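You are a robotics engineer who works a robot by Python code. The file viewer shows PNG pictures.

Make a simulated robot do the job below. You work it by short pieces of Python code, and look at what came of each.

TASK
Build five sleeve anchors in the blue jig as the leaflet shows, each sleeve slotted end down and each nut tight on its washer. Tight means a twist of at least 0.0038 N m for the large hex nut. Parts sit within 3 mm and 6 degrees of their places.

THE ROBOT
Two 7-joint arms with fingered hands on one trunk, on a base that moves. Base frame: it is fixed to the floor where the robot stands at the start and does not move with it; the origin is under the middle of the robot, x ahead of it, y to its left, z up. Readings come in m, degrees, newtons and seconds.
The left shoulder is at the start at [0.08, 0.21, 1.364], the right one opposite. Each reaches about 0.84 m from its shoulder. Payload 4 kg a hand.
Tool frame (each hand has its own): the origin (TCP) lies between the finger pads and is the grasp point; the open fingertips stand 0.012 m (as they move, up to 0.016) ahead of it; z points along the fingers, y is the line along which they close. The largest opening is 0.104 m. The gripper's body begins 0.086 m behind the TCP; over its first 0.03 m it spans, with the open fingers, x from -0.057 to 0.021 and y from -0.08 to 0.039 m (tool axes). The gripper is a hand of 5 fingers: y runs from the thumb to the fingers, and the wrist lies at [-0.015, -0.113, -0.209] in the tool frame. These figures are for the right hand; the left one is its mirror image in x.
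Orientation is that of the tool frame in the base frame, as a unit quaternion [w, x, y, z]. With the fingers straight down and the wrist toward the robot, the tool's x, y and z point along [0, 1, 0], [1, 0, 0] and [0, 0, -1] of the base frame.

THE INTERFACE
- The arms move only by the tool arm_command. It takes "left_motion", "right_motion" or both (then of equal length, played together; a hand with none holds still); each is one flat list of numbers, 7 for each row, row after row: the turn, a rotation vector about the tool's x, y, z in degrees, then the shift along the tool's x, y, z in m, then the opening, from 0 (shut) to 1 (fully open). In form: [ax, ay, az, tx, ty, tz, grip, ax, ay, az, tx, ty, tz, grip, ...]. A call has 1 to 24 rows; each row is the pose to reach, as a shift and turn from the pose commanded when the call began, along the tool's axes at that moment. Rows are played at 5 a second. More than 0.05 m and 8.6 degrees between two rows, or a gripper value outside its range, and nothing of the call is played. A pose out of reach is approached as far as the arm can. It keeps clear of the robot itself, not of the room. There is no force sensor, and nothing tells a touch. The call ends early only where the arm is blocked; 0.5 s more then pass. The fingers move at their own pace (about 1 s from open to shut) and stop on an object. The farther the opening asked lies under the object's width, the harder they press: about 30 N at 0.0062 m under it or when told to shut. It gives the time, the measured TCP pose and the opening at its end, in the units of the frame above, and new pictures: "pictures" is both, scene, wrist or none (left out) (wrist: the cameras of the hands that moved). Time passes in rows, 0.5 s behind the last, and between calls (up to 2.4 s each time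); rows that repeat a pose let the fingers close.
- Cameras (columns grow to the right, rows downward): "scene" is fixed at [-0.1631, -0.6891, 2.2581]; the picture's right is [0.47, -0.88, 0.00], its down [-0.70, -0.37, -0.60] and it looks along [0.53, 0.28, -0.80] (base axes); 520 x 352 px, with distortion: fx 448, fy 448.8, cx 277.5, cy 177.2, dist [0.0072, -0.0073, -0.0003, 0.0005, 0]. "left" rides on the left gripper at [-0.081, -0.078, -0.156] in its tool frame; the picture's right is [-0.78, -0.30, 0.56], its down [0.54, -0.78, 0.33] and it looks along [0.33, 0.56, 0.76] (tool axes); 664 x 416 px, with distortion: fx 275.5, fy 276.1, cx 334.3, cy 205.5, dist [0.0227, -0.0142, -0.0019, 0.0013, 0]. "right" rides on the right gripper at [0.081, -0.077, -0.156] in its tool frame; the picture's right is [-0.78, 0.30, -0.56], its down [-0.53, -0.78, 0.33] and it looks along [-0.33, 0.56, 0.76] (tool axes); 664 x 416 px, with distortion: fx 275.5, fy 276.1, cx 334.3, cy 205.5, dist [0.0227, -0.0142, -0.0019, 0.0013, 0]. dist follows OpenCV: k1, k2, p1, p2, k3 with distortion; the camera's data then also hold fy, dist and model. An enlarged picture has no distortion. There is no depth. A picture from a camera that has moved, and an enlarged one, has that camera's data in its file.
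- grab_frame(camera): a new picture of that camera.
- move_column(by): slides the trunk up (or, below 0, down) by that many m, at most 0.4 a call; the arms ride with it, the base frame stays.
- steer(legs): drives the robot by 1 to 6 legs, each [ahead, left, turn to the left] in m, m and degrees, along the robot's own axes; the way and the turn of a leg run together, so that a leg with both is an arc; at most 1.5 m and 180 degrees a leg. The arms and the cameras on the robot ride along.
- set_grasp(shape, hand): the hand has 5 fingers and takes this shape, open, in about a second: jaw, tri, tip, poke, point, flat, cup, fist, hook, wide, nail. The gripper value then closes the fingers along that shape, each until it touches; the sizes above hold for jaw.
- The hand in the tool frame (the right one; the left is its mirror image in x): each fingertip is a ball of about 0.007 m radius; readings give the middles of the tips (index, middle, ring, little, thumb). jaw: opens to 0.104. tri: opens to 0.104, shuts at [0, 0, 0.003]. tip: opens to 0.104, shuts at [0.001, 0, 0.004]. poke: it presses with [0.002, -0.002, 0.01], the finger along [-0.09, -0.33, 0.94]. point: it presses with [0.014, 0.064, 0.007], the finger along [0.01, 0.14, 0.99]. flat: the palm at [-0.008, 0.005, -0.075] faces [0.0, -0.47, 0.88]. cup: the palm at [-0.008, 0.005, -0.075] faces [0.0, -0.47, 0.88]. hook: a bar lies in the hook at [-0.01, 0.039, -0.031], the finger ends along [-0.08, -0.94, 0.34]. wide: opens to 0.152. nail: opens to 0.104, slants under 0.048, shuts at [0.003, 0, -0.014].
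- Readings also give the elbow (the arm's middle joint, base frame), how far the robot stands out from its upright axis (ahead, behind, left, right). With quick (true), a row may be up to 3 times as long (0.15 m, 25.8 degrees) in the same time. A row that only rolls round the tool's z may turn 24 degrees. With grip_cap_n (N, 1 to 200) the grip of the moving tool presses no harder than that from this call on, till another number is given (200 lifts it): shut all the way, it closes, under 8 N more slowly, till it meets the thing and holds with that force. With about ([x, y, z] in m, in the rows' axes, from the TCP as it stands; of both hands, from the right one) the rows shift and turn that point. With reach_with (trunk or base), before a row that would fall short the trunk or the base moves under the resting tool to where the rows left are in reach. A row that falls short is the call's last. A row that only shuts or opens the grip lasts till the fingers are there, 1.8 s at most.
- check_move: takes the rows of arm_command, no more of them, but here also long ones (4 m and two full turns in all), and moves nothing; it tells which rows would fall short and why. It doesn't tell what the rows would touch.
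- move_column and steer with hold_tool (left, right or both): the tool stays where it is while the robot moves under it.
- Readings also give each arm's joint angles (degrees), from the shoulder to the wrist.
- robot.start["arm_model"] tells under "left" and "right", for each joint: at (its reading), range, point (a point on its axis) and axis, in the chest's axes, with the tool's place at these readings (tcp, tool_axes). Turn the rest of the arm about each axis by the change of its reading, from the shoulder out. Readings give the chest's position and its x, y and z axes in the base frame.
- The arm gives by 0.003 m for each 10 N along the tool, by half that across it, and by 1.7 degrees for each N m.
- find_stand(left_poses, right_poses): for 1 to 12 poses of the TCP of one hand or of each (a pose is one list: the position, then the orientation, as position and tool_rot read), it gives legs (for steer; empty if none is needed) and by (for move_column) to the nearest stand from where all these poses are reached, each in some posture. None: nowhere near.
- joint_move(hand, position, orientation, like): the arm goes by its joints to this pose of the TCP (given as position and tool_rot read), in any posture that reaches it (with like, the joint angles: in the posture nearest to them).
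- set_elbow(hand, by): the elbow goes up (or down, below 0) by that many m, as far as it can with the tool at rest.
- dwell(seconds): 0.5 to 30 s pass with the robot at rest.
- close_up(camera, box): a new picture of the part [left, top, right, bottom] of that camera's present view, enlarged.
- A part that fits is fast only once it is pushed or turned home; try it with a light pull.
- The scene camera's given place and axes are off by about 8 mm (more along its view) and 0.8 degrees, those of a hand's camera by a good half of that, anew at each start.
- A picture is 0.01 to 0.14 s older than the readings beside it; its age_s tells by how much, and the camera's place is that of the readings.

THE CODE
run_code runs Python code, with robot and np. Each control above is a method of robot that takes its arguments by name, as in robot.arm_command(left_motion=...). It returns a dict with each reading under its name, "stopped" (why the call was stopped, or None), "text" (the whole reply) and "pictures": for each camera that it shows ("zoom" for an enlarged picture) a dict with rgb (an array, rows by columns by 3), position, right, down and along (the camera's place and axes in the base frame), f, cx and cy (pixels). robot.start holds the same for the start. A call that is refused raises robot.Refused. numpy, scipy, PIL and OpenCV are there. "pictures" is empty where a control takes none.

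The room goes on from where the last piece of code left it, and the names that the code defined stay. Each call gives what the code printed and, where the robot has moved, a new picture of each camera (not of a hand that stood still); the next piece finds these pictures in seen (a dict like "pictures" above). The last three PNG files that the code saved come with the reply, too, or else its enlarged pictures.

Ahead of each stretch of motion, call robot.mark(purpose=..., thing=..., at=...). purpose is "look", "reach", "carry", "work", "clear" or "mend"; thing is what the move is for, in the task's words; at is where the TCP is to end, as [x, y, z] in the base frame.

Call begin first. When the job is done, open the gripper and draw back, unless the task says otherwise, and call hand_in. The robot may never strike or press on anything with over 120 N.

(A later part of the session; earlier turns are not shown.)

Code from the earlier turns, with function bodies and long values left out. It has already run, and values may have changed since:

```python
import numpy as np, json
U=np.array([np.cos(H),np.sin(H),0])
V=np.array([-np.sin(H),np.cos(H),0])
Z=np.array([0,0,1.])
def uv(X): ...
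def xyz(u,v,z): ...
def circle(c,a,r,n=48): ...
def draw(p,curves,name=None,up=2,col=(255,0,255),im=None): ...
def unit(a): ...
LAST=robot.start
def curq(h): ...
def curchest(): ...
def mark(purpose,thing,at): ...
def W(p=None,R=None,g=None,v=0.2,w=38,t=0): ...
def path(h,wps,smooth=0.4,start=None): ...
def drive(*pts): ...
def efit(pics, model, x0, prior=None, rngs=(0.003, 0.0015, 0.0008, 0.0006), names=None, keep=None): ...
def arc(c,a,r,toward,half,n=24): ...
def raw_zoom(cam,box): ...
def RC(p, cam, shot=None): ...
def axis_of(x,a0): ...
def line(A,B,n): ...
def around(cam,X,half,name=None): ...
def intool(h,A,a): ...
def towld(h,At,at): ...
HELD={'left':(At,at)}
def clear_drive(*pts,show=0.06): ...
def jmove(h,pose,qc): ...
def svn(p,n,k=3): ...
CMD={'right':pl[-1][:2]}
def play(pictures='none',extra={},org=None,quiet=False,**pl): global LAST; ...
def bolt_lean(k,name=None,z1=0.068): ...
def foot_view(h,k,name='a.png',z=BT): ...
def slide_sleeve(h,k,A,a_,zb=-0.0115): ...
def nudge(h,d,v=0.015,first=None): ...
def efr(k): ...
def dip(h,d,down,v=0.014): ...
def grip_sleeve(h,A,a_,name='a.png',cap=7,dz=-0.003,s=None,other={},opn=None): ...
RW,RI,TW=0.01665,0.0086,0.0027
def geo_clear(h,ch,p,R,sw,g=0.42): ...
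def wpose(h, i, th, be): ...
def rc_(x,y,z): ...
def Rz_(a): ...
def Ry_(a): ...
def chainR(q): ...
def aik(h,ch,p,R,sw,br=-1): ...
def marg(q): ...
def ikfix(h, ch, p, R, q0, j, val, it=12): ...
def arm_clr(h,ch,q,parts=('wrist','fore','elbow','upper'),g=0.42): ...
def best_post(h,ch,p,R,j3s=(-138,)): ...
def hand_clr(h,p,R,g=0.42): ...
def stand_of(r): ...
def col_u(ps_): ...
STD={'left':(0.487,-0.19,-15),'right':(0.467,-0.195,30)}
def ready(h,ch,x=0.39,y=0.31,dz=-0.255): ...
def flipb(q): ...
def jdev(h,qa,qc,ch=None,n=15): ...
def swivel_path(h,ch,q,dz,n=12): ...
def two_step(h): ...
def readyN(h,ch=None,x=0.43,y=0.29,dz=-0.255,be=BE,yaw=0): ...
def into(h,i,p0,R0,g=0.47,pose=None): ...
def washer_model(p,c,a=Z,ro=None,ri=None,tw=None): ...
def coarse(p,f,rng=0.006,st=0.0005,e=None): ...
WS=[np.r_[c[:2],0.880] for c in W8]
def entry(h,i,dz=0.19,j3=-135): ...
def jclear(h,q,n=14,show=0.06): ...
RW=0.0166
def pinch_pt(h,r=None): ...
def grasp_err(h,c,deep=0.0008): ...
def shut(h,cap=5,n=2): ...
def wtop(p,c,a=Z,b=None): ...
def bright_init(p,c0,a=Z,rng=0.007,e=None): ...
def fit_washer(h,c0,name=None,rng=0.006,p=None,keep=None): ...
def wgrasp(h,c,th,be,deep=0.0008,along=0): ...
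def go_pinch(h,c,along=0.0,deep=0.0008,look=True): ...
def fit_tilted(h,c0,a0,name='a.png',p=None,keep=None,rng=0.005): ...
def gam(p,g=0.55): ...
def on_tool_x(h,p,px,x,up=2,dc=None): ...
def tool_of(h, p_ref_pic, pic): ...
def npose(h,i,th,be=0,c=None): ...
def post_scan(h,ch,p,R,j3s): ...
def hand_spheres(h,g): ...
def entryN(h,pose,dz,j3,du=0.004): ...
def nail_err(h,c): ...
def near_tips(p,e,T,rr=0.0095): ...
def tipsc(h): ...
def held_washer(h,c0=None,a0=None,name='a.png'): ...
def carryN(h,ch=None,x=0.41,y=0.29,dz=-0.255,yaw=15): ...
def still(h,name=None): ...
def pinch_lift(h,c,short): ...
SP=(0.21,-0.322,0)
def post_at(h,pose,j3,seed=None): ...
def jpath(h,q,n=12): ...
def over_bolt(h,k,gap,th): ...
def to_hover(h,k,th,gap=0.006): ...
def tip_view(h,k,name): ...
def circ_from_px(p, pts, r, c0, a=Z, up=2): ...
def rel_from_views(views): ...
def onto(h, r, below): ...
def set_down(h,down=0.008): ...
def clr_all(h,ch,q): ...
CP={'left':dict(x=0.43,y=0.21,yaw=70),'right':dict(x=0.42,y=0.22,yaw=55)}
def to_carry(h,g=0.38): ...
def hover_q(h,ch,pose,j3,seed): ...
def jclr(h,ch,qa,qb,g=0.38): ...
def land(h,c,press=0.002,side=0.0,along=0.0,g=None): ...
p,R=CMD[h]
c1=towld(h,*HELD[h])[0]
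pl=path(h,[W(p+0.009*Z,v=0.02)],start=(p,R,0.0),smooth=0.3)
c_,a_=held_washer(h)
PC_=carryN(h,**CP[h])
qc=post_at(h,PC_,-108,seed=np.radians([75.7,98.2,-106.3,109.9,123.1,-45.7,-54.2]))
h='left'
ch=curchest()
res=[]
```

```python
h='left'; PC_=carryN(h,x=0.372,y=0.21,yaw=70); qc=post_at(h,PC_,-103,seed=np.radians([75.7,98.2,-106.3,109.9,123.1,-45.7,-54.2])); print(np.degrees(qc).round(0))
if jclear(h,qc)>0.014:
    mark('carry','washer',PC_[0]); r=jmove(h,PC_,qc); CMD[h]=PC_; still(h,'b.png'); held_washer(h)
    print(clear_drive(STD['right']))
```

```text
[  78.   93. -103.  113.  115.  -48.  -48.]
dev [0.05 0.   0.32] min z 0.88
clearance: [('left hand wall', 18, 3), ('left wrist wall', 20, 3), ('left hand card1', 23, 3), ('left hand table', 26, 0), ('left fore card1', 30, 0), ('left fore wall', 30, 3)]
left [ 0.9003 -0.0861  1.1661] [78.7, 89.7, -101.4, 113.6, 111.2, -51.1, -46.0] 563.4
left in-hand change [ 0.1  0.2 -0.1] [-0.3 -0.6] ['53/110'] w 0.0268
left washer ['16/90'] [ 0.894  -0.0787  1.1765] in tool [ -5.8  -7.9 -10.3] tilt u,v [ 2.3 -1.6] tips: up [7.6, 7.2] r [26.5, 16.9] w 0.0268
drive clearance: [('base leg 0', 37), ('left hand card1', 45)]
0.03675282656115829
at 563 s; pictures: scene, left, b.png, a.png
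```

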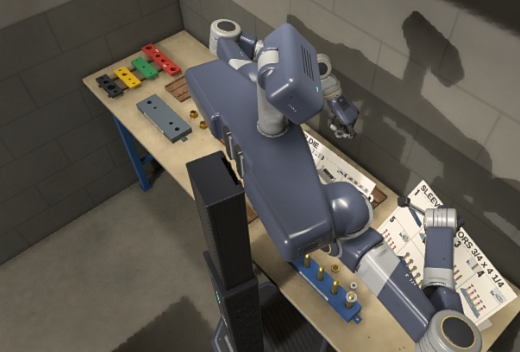

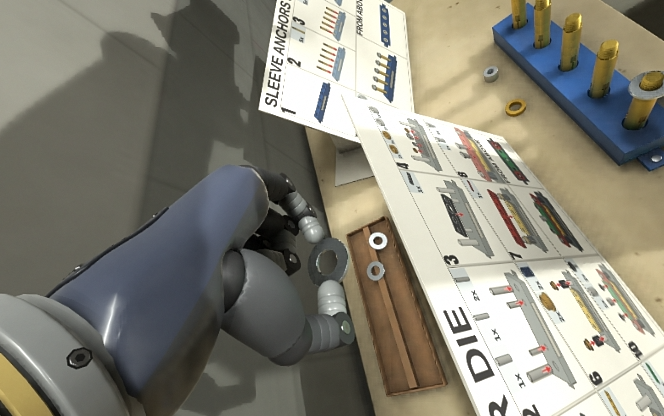

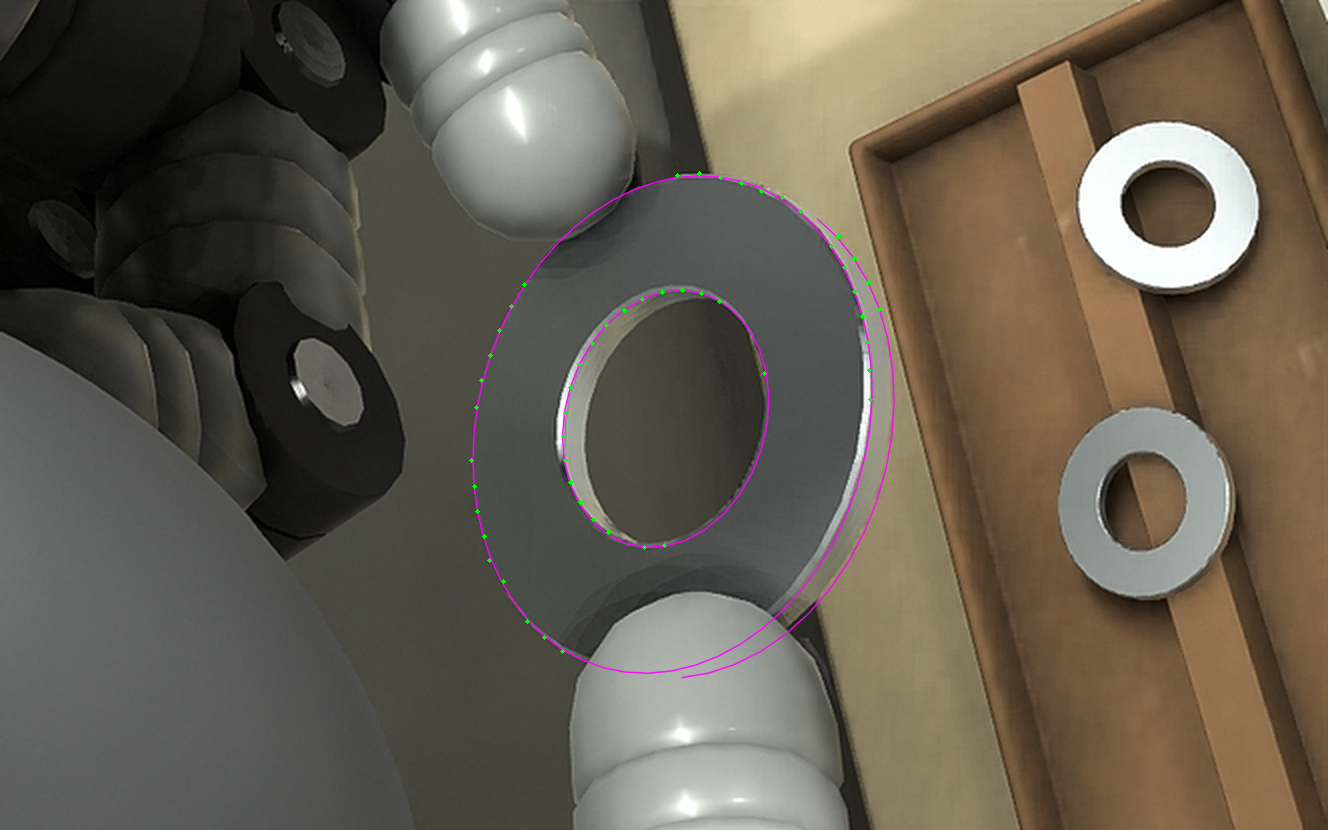

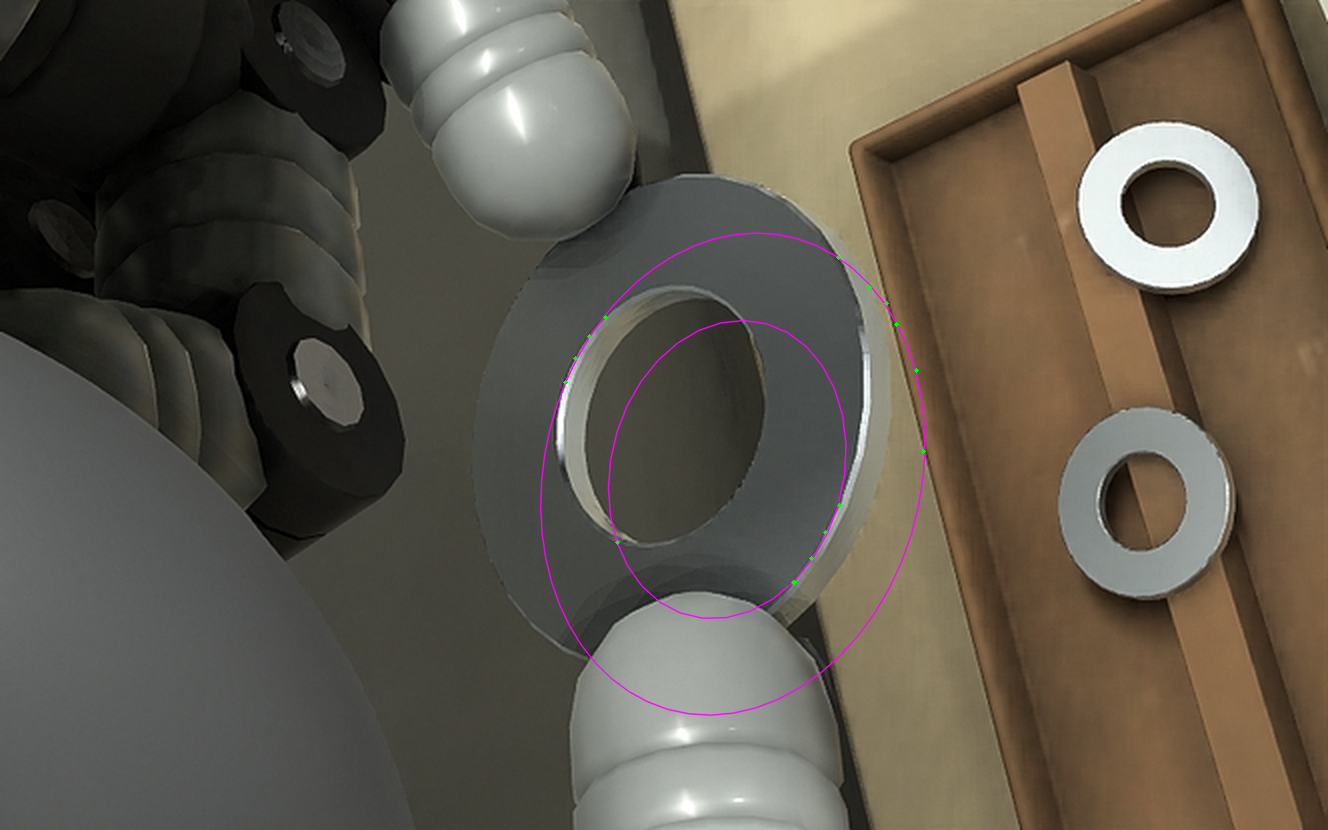

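```python
HELD['left']=(np.array([-0.0021,-0.0022,-0.0096]),np.array([0,0,-1.0]))
def refit(h,name='a.png'):
    c0,a0=towld(h,*HELD[h]); po=RC(around(h,[c0],0.028),h); T=tipsc(h)
    x,info,sd=efit([po],lambda x,p,k:wtop(p,c0+x[:3],axis_of(x[3:5]*20,a0),0)+[arc(c0+x[:3]-TW*axis_of(x[3:5]*20,a0),axis_of(x[3:5]*20,a0),RW,p['position']-c0,70,20)],np.zeros(5),prior=lambda x:x/0.003,rngs=(0.0009,0.0005,0.0003),names=[name],keep=lambda p,e,n,k: ~near_tips(p,e,T))
    HELD[h]=intool(h,c0+x[:3],axis_of(x[3:5]*20,a0)); print(h,info,'in tool',(HELD[h][0]*1000).round(1),'tilt',np.degrees(HELD[h][1][:2]).round(1),'w',LAST[h+'_grip_width'])
refit('left')
mark('reach','washer',WS[3]); r=drive(STD['right']); refit('left')
h='right'; p,R=npose(h,3,88); HV=(p+0.016*Z,R)
for j3 in (-118,-124,-130):
    qh=post_at(h,HV,j3,seed=np.radians([58,59,-120,64,116,-29,-73])); print(np.degrees(qh).round(0)); print(jclear(h,qh))
pl_=RC(robot.grab_frame(camera=h)['pictures'][h],h); draw(pl_,[circle(WS[i],Z,RW) for i in (3,)]+[line(xyz(0.863,-0.28,1.126),xyz(0.863,0.14,1.126),9)],'b.png')
```

```text
left ['64/110'] in tool [-2.  -1.8 -9.4] tilt [0.8 2. ] w 0.0268
stand (array([ 0.4668, -0.1928,  1.4252]), np.float64(29.69058794117792), [0.37, -0.3406, 10.2])
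left ['72/110'] in tool [-1.8 -2.  -9.2] tilt [0.4 2.2] w 0.0268
[  58.   57. -118.   63.  114.  -31.  -73.]
dev [0.026 0.    0.289] min z 0.889
clearance: [('right wrist wall', 14, 11), ('right hand card1', 18, 10), ('right hand wall', 19, 10), ('right fore card2', 21, 13), ('right fore wall', 28, 11), ('right hand table', 35, 13), ('right wrist card2', 35, 13), ('right fore card1', 59, 13)]
0.013704319554736125
[  55.   61. -124.   63.  125.  -27.  -78.]
dev [0.019 0.    0.286] min z 0.889
clearance: [('right hand card1', 12, 10), ('right wrist wall', 17, 11), ('right fore card2', 22, 13), ('right hand wall', 26, 13), ('right fore wall', 30, 12), ('right wrist card2', 34, 13), ('right hand table', 35, 13)]
0.012252997633678077
[  52.   65. -130.   63.  139.  -23.  -85.]
dev [0.025 0.    0.288] min z 0.889
clearance: [('right hand card1', 6, 10), ('right wrist wall', 21, 12), ('right fore card2', 24, 13), ('right hand wall', 26, 13), ('right fore wall', 31, 13), ('right wrist card2', 34, 13), ('right hand table', 35, 13)]
0.006485202740592617
at 566 s; pictures: scene, right, left, a.png, b.png
```

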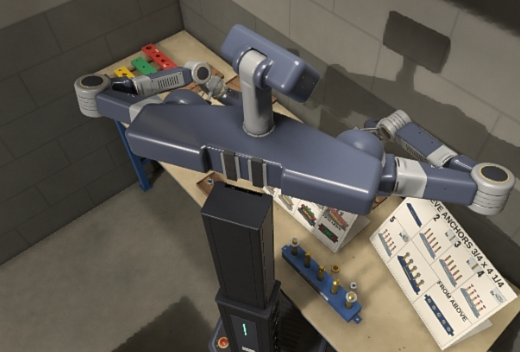

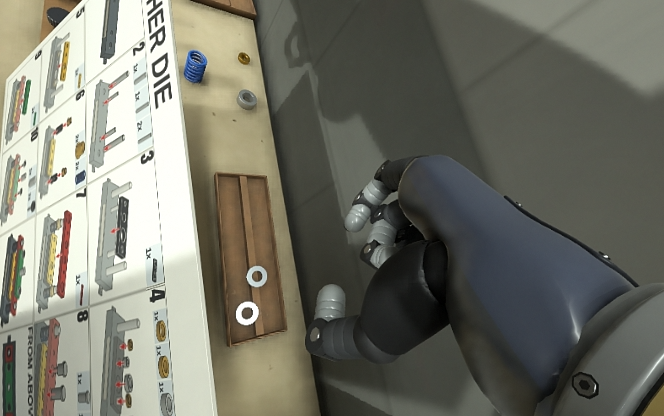

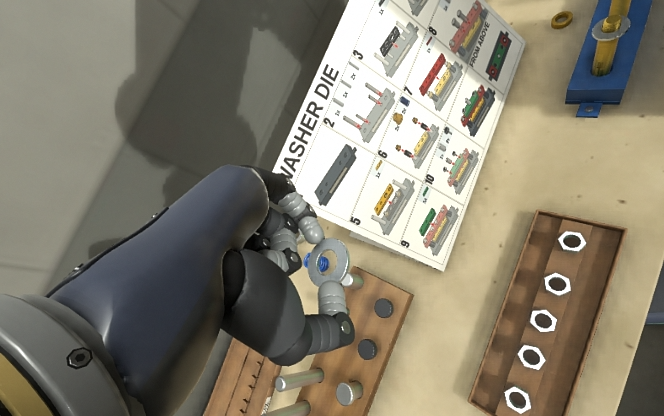

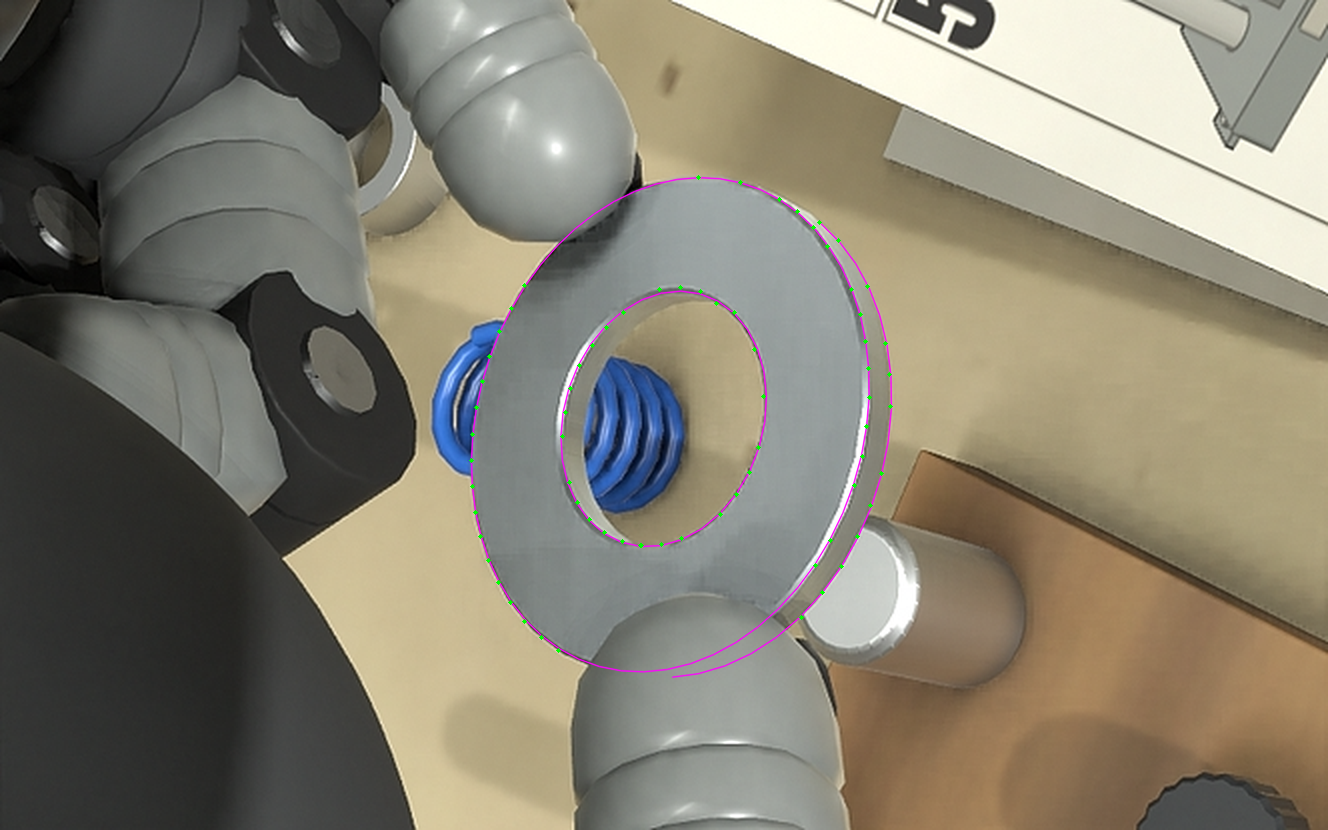

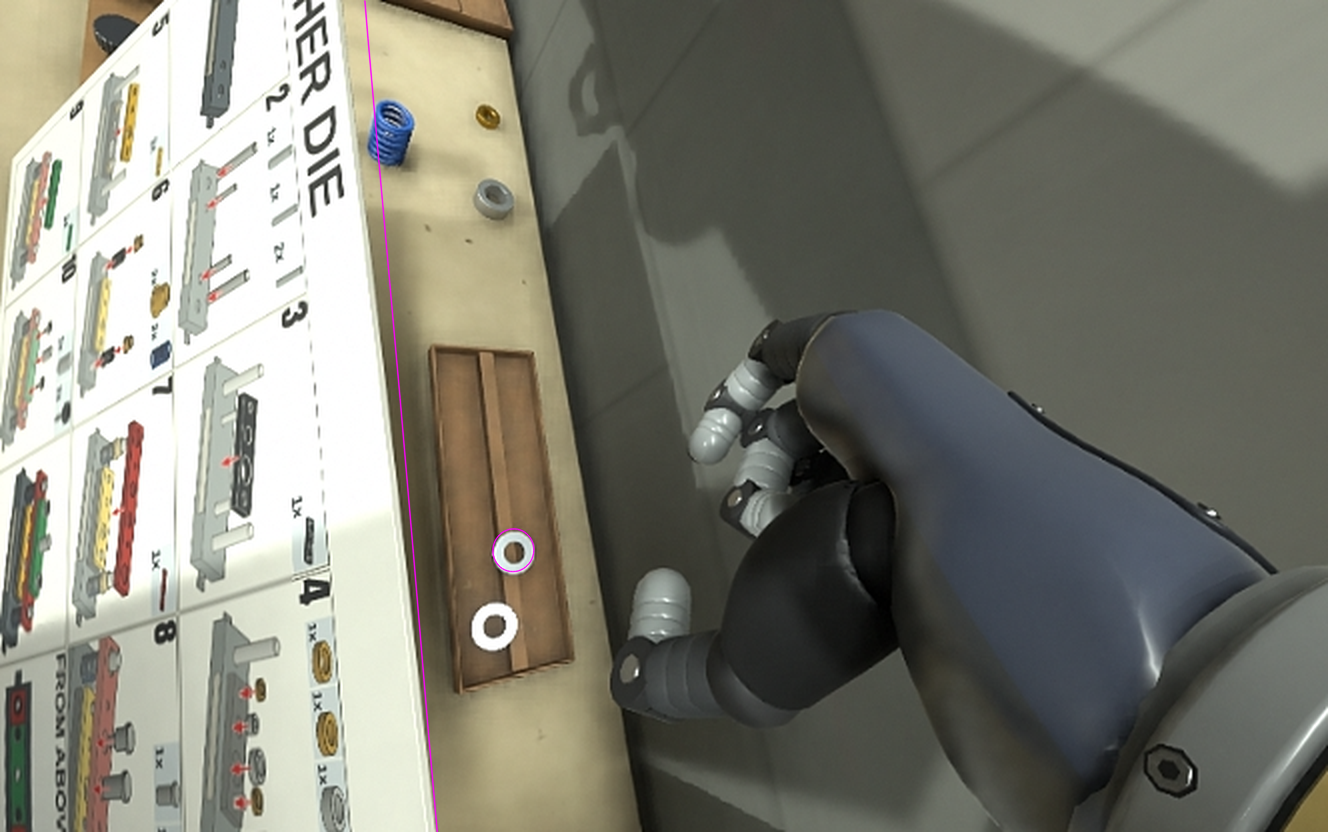

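```python
NUTP=[RC(raw_zoom('left',[470,200,640,416]),'left')]
h='right'; qh=post_at(h,HV,-123,seed=np.radians([58,59,-120,64,116,-29,-73]))
mark('reach','washer',HV[0]); r=jmove(h,HV,qh); CMD[h]=HV
c,p_=fit_washer(h,WS[3],'a.png',keep=lambda p,e,n,k:~near_tips(p,e,tipsc(h))); nail_err(h,c); print(clr_all(h,curchest(),curq(h))); T=tipsc(h)
for j in (0,4): print(j,'from w3',(uv(T[j]-c)*1000).round(1))
print(r['right_grip_width'])
```

```text
right [ 0.9868 -0.1596  0.8886] [58.0, 58.0, -119.3, 63.9, 114.5, -29.6, -72.5] 568.4
washer at [ 0.9872 -0.1628  0.8823] ['70/90'] edge -0.05 dist 0.1961
to go: side -1.8 along -3.2 up -18.9 mm
[(20, 'fore', 'card2'), (21, 'wrist', 'wall'), (28, 'hand', 'wall')]
0 from w3 [-1.1 29.9 23.2]
4 from w3 [ -3.6 -23.7  24.1]
0.0402
at 568 s; pictures: scene, right, a.png
```

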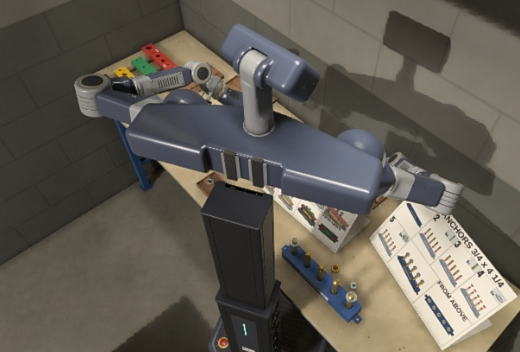

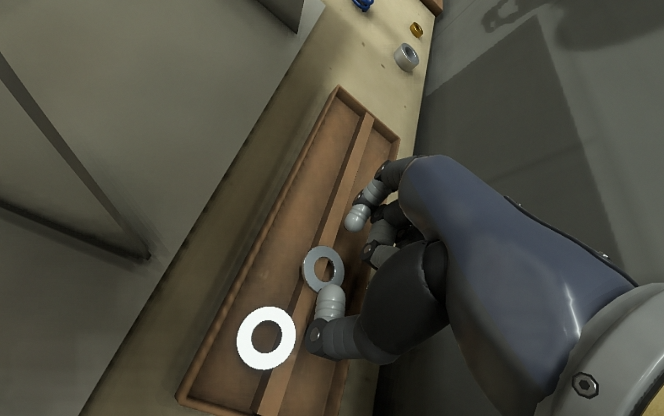

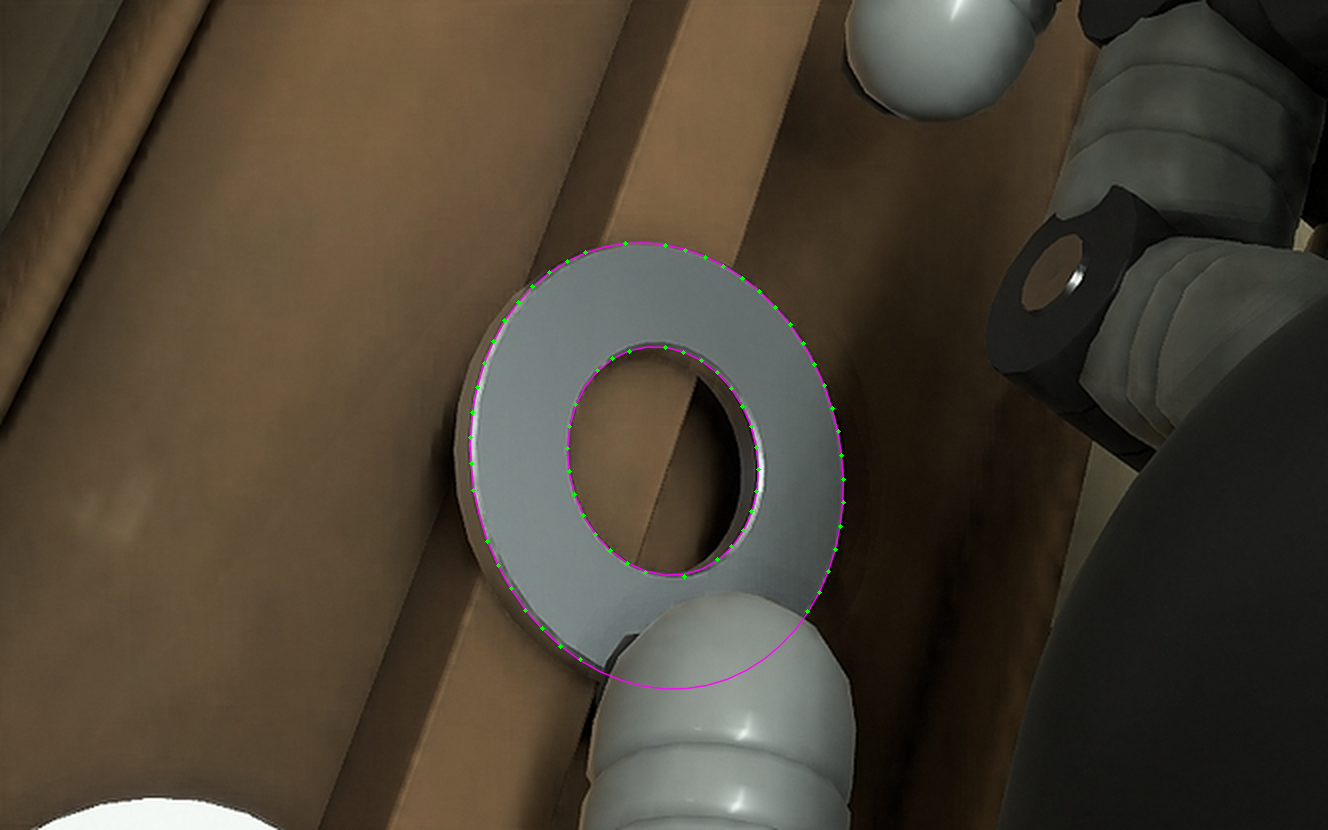

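```python
h='right'; c2,short=land(h,c,press=0.0018); T=tipsc(h)
for j in (0,4): print(j,'from w3',(uv(T[j]-c2)*1000).round(1))
print(clr_all(h,curchest(),curq(h)))
```

```text
to go: side -1.8 along -3.2 up -18.9 mm
right at [ 0.9874 -0.1623  0.8681] off mm [-0.6  0.2 -0. ] raw off [-0.9 -1.   1.8] deg 0.41 w 0.0403 q [57.1, 55.1, -117.9, 59.4, 116.4, -30.8, -77.7] elbow [ 0.853 -0.469  1.261]
[[0.0021, 0.0262, -0.0136], [-0.0082, -0.0044, -0.0479], [-0.0249, -0.0071, -0.056], [-0.0356, -0.0089, -0.0615], [0.0027, -0.0275, -0.0144]]
washer at [ 0.9865 -0.1623  0.881 ] ['82/90'] edge -0.06 dist 0.181
to go: side -0.2 along -0.0 up 0.4 mm
short by 1.4 mm
0 from w3 [ 0.2 26.8  4. ]
4 from w3 [ -2.  -26.9   4.9]
[(13, 'fore', 'card2'), (19, 'wrist', 'wall'), (26, 'hand', 'wall')]
at 570 s; pictures: scene, right, a.png
```

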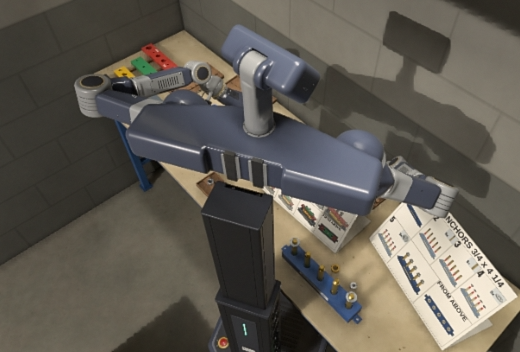

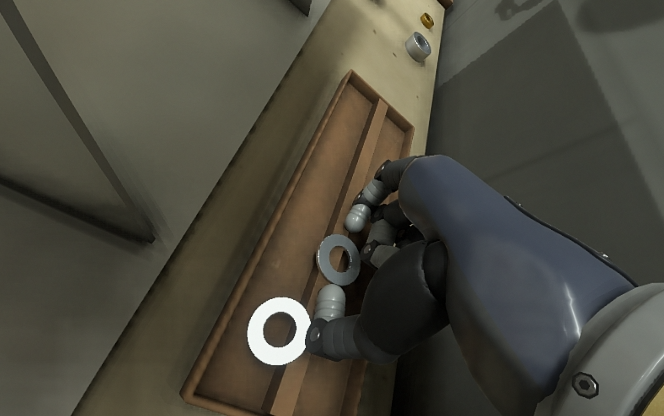

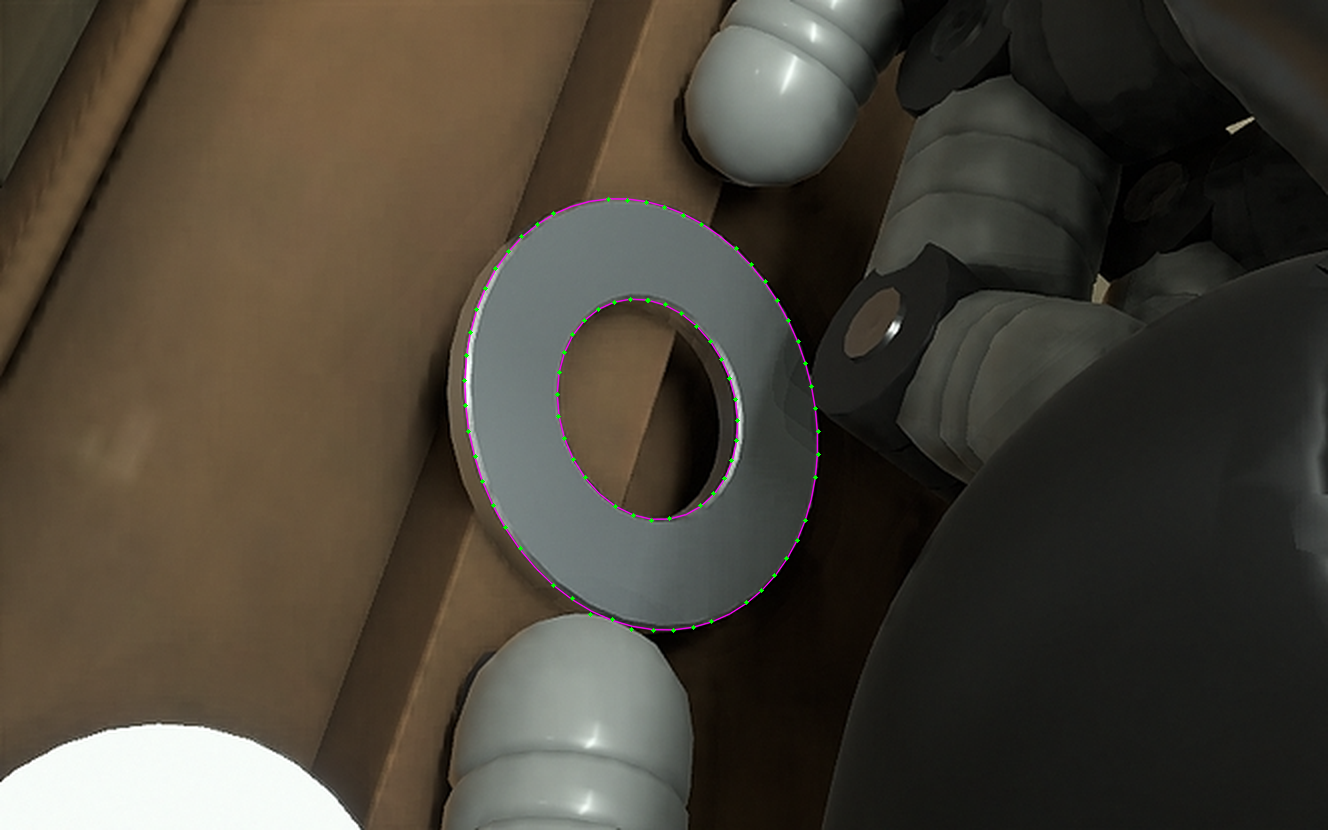

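```python
h='right'; ok=pinch_lift(h,c2,short); print(ok)
```

```text
right at [ 0.9873 -0.1619  0.8679] off mm [-0.7  0.6 -0.2] raw off [-1.1 -0.6  1.7] deg 0.37 w 0.0284 q [57.1, 55.0, -117.8, 59.3, 116.4, -30.8, -77.7] elbow [ 0.852 -0.471  1.259]
[[0.002, 0.0206, -0.0141], [-0.0087, -0.0035, -0.051], [-0.0251, -0.0075, -0.0588], [-0.0355, -0.0076, -0.0654], [0.0025, -0.0234, -0.0152]]
right washer ['65/90'] [ 0.9868 -0.162   0.8808] in tool [  0.6  -0.2 -12.9] tilt u,v [-0.  -0.1] tips: up [5.8, 7.0] r [21.3, 22.8] w 0.0284
right at [ 0.9894 -0.1626  0.8719] off mm [ 1.4 -0.1 -1.2] raw off [ 0.3 -1.1 -0.3] deg 0.29 w 0.0276 q [57.2, 55.7, -117.9, 60.1, 116.0, -30.8, -76.7] elbow [ 0.856 -0.468  1.263]
right washer ['66/90'] [ 0.9888 -0.1626  0.8842] in tool [  0.7  -0.1 -12.3] tilt u,v [0.4 0.4] tips: up [6.5, 7.4] r [21.8, 22.9] w 0.0276
rose 3.4 mm
True
at 573 s; pictures: scene, right, a.png
```

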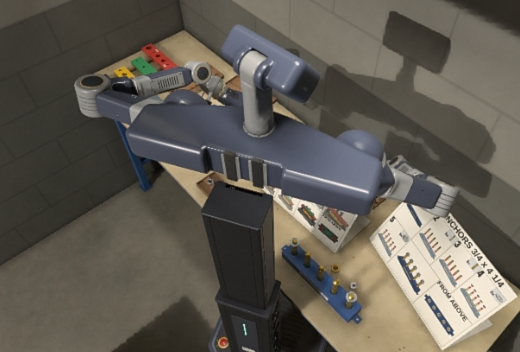

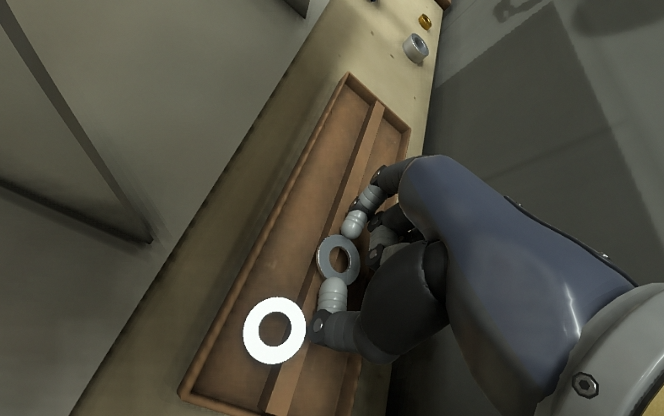

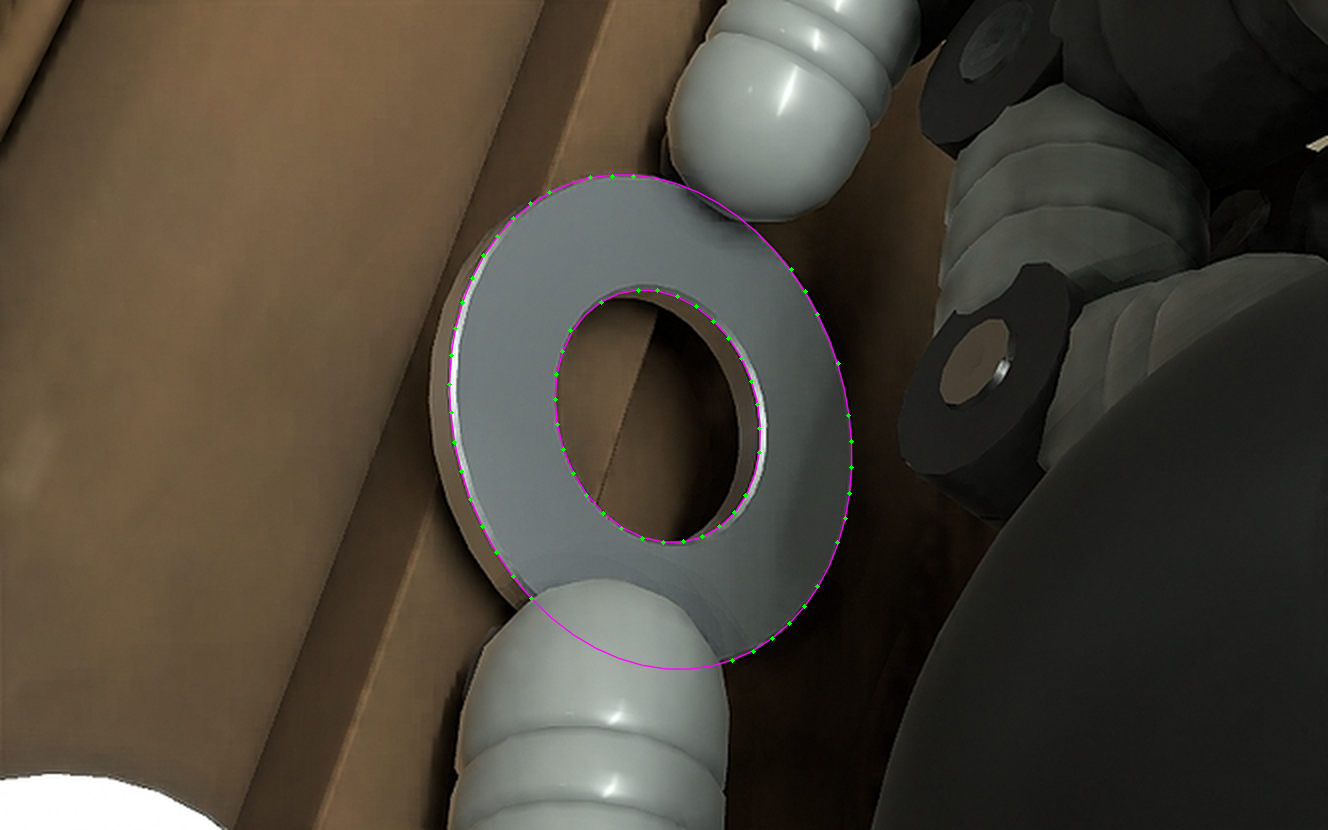

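```python
h='right'
c4,a4,p4=fit_tilted(h,xyz(0.9677,-0.2124,0.8764),unit(-0.5*U+0.01*V+0.865*Z),'b.png'); W4R=(c4,a4,p4)
ch=curchest(); res=[]
for x in (0.37,0.39,0.41):
  for y in (0.19,0.22,0.25):
   for yaw in (20,30):
    for j3 in (-98,-104):
        P_=carryN(h,x=x,y=y,yaw=yaw); q=post_at(h,P_,j3,seed=np.radians([78.3,90.7,-103.0,123.4,65.8,-44.9,29.8])); c=[t for t in jclr(h,ch,curq(h),q) if t[2]!='card2']; res.append((c[0][0],x,y,yaw,j3,np.degrees(q).round(0).tolist(),c[:3]))
for r_ in sorted(res,key=lambda t:-t[0])[:8]: print(r_)
```

```text
washer [ 0.9663 -0.2132  0.8762] normal [-0.456  0.008  0.89 ] tilt 27.2 85
(14, 0.37, 0.19, 30, -104, [78.0, 91.0, -104.0, 131.0, 62.0, -46.0, 32.0], [(14, 'hand', 'card1'), (14, 'wrist', 'wall'), (22, 'hand', 'wall')])
(14, 0.37, 0.22, 20, -104, [84.0, 90.0, -104.0, 132.0, 58.0, -49.0, 40.0], [(14, 'wrist', 'wall'), (15, 'hand', 'card1'), (22, 'hand', 'wall')])
(14, 0.37, 0.25, 30, -98, [93.0, 81.0, -98.0, 126.0, 75.0, -52.0, 5.0], [(14, 'wrist', 'wall'), (17, 'hand', 'card1'), (21, 'hand', 'wall')])
(14, 0.39, 0.22, 30, -98, [83.0, 82.0, -98.0, 125.0, 69.0, -53.0, 16.0], [(14, 'wrist', 'wall'), (15, 'hand', 'card1'), (24, 'hand', 'wall')])
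(14, 0.39, 0.25, 20, -98, [88.0, 81.0, -98.0, 126.0, 64.0, -54.0, 24.0], [(14, 'wrist', 'wall'), (16, 'hand', 'card1'), (23, 'hand', 'wall')])
(14, 0.41, 0.22, 20, -98, [78.0, 82.0, -98.0, 124.0, 60.0, -56.0, 33.0], [(14, 'hand', 'card1'), (14, 'wrist', 'wall'), (24, 'hand', 'wall')])
(13, 0.39, 0.19, 20, -104, [73.0, 91.0, -104.0, 130.0, 54.0, -51.0, 50.0], [(13, 'wrist', 'wall'), (14, 'hand', 'card1'), (24, 'hand', 'wall')])
(13, 0.41, 0.19, 30, -98, [74.0, 83.0, -98.0, 123.0, 65.0, -53.0, 25.0], [(13, 'wrist', 'wall'), (15, 'hand', 'card1'), (24, 'hand', 'wall')])
at 573 s; pictures: b.png
```

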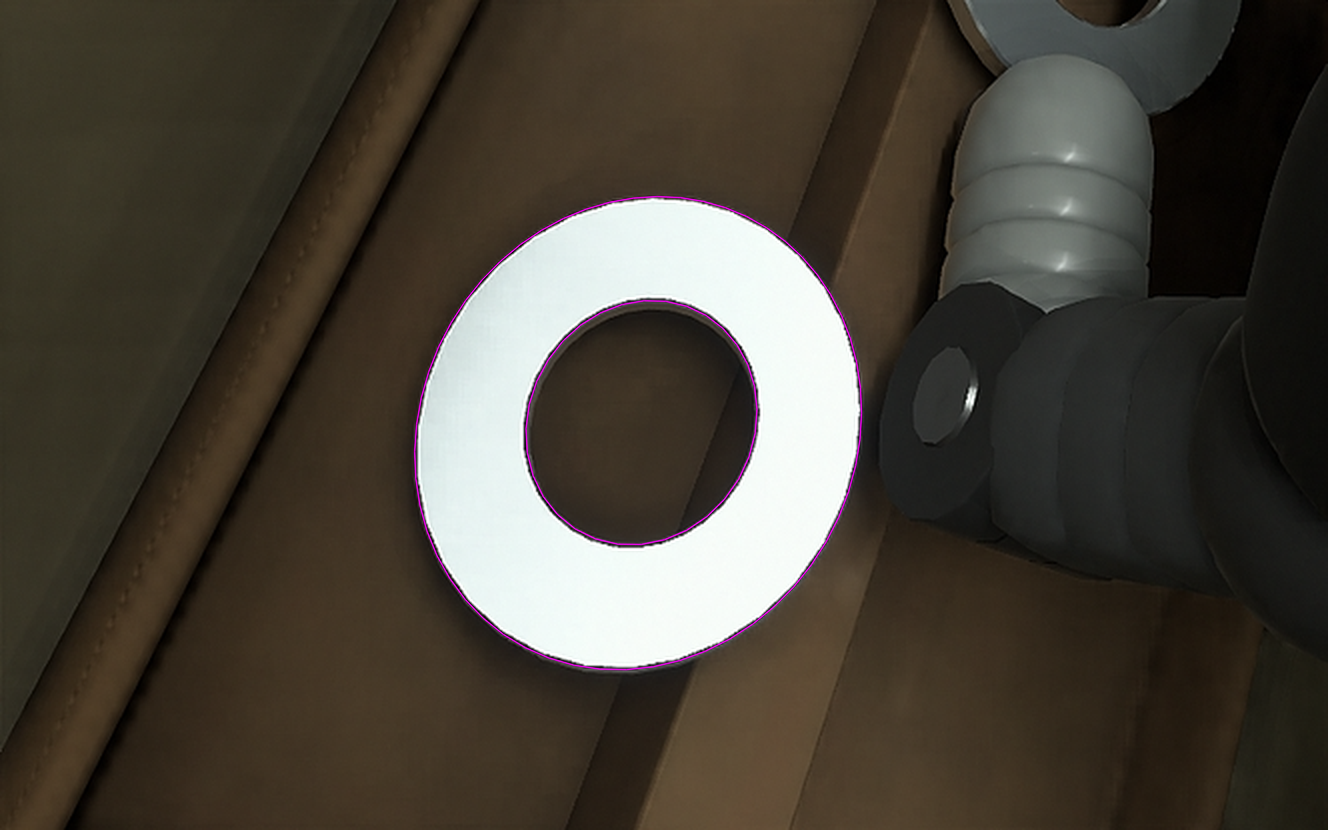

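```python
h='right'; PC_=carryN(h,x=0.39,y=0.23,yaw=25); qc=post_at(h,PC_,-101,seed=np.radians([78.3,90.7,-103.0,123.4,65.8,-44.9,29.8])); print(np.degrees(qc).round(0))
print(jpath(h,qc)[:4])
if jclear(h,qc)>0.011:
    mark('carry','washer',PC_[0]); r=jmove(h,PC_,qc); CMD[h]=PC_; refit('right','b.png'); refit('left')
    print(clear_drive(SP))
```

```text
[  84.   87. -101.  126.   67.  -48.   24.]
[[ 0.988 -0.163  0.875  0.089]
 [ 0.988 -0.158  0.908  2.245]
 [ 0.988 -0.156  0.941  3.902]
 [ 0.986 -0.156  0.972  5.045]]
dev [0.032 0.    0.313] min z 0.875
clearance: [('right wrist wall', 12, 2), ('right fore card2', 14, 0), ('right hand wall', 18, 3), ('right hand card1', 20, 3), ('right hand table', 21, 0), ('right fore wall', 26, 2), ('right wrist card2', 32, 0), ('right fore card1', 57, 0)]
right [ 0.9224 -0.2017  1.169 ] [84.7, 84.3, -99.7, 126.3, 65.9, -50.9, 22.9] 575.9
right ['6/110'] in tool [  1.2  -0.3 -12.6] tilt [ 1.3 -1.1] w 0.0
left ['69/110'] in tool [-1.9 -2.  -9.4] tilt [0.6 2.1] w 0.0268
drive clearance: [('right hand card1', 52), ('base leg 0', 59)]
0.05209435340865582
at 576 s; pictures: scene, right, b.png, a.png
```

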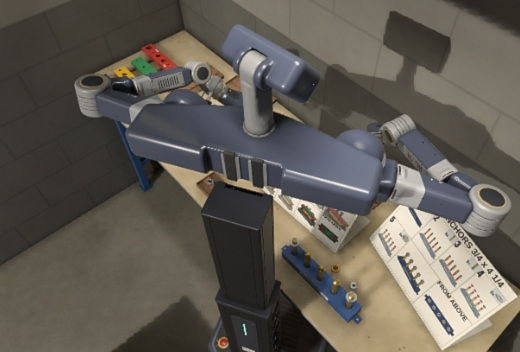

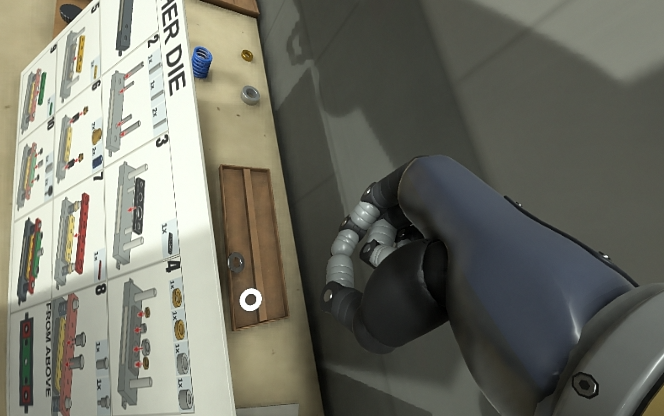

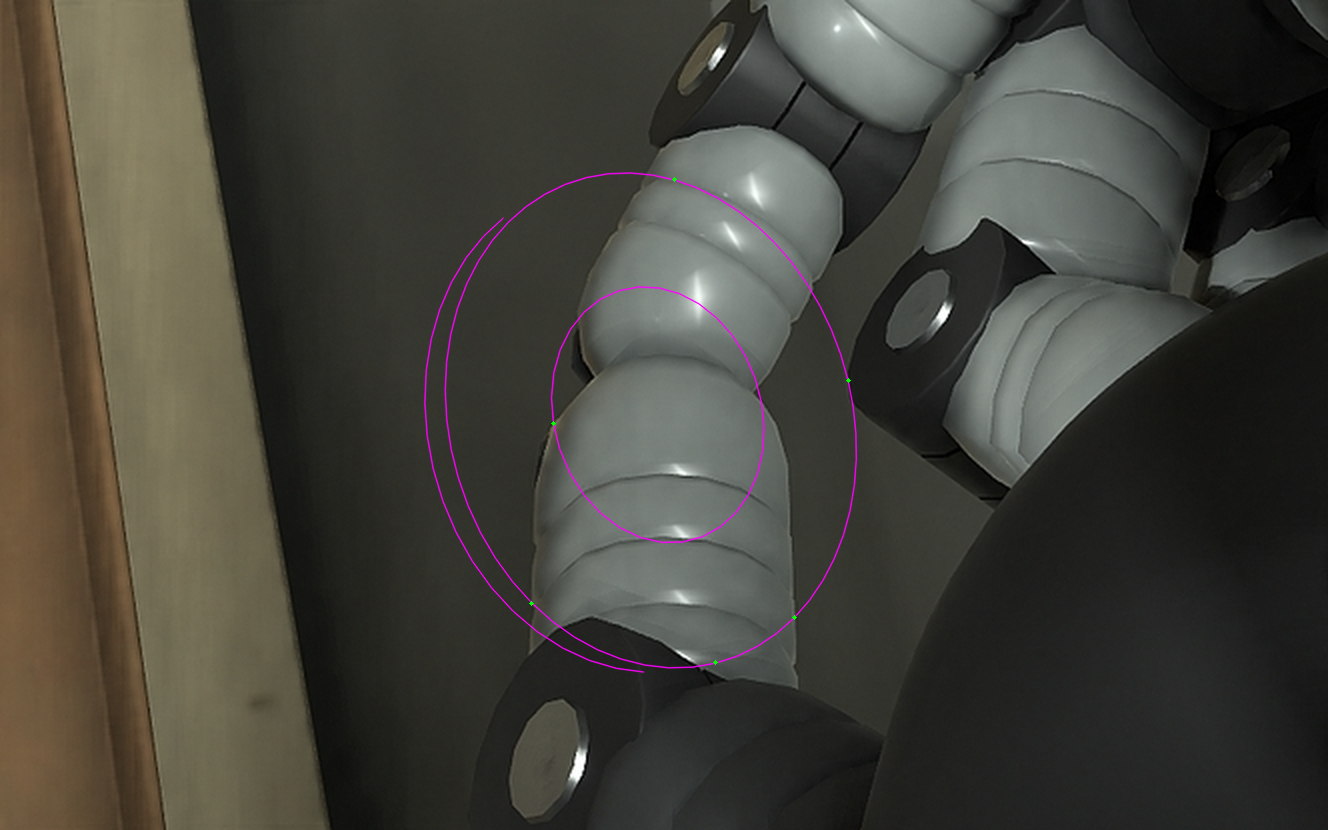

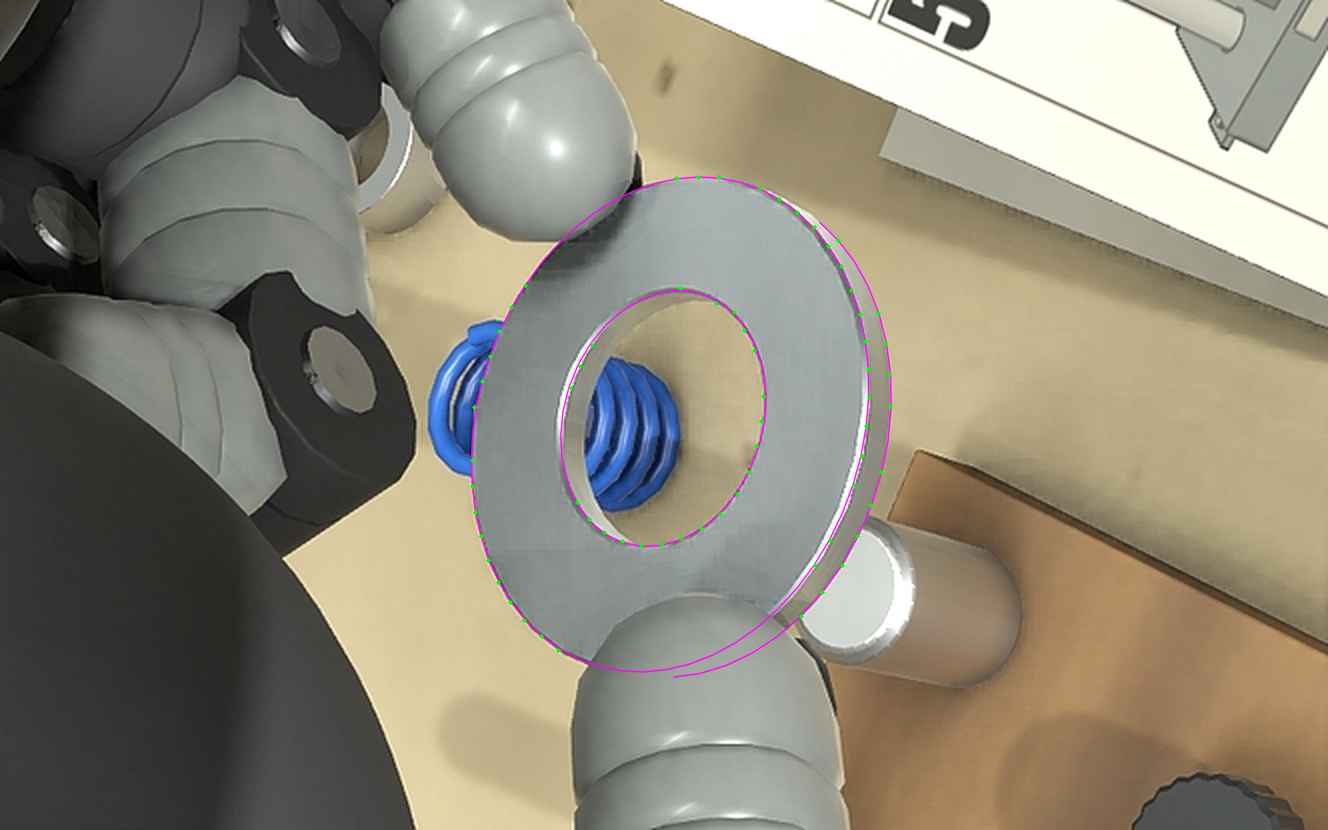

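```python
z=RC(raw_zoom('right',[205,235,300,340]),'right'); svn(gam(z,0.8),'a.png',2); ZT=z
draw(gam(z,0.8),[circle(c4,a4,RW),circle(WS[3],Z,RW),line(xyz(0.9763,-0.25,0.878),xyz(0.9763,-0.1,0.878),5),line(xyz(0.9878,-0.25,0.878),xyz(0.9878,-0.1,0.878),5)],'b.png')
```

```text
at 576 s; pictures: a.png, b.png
```

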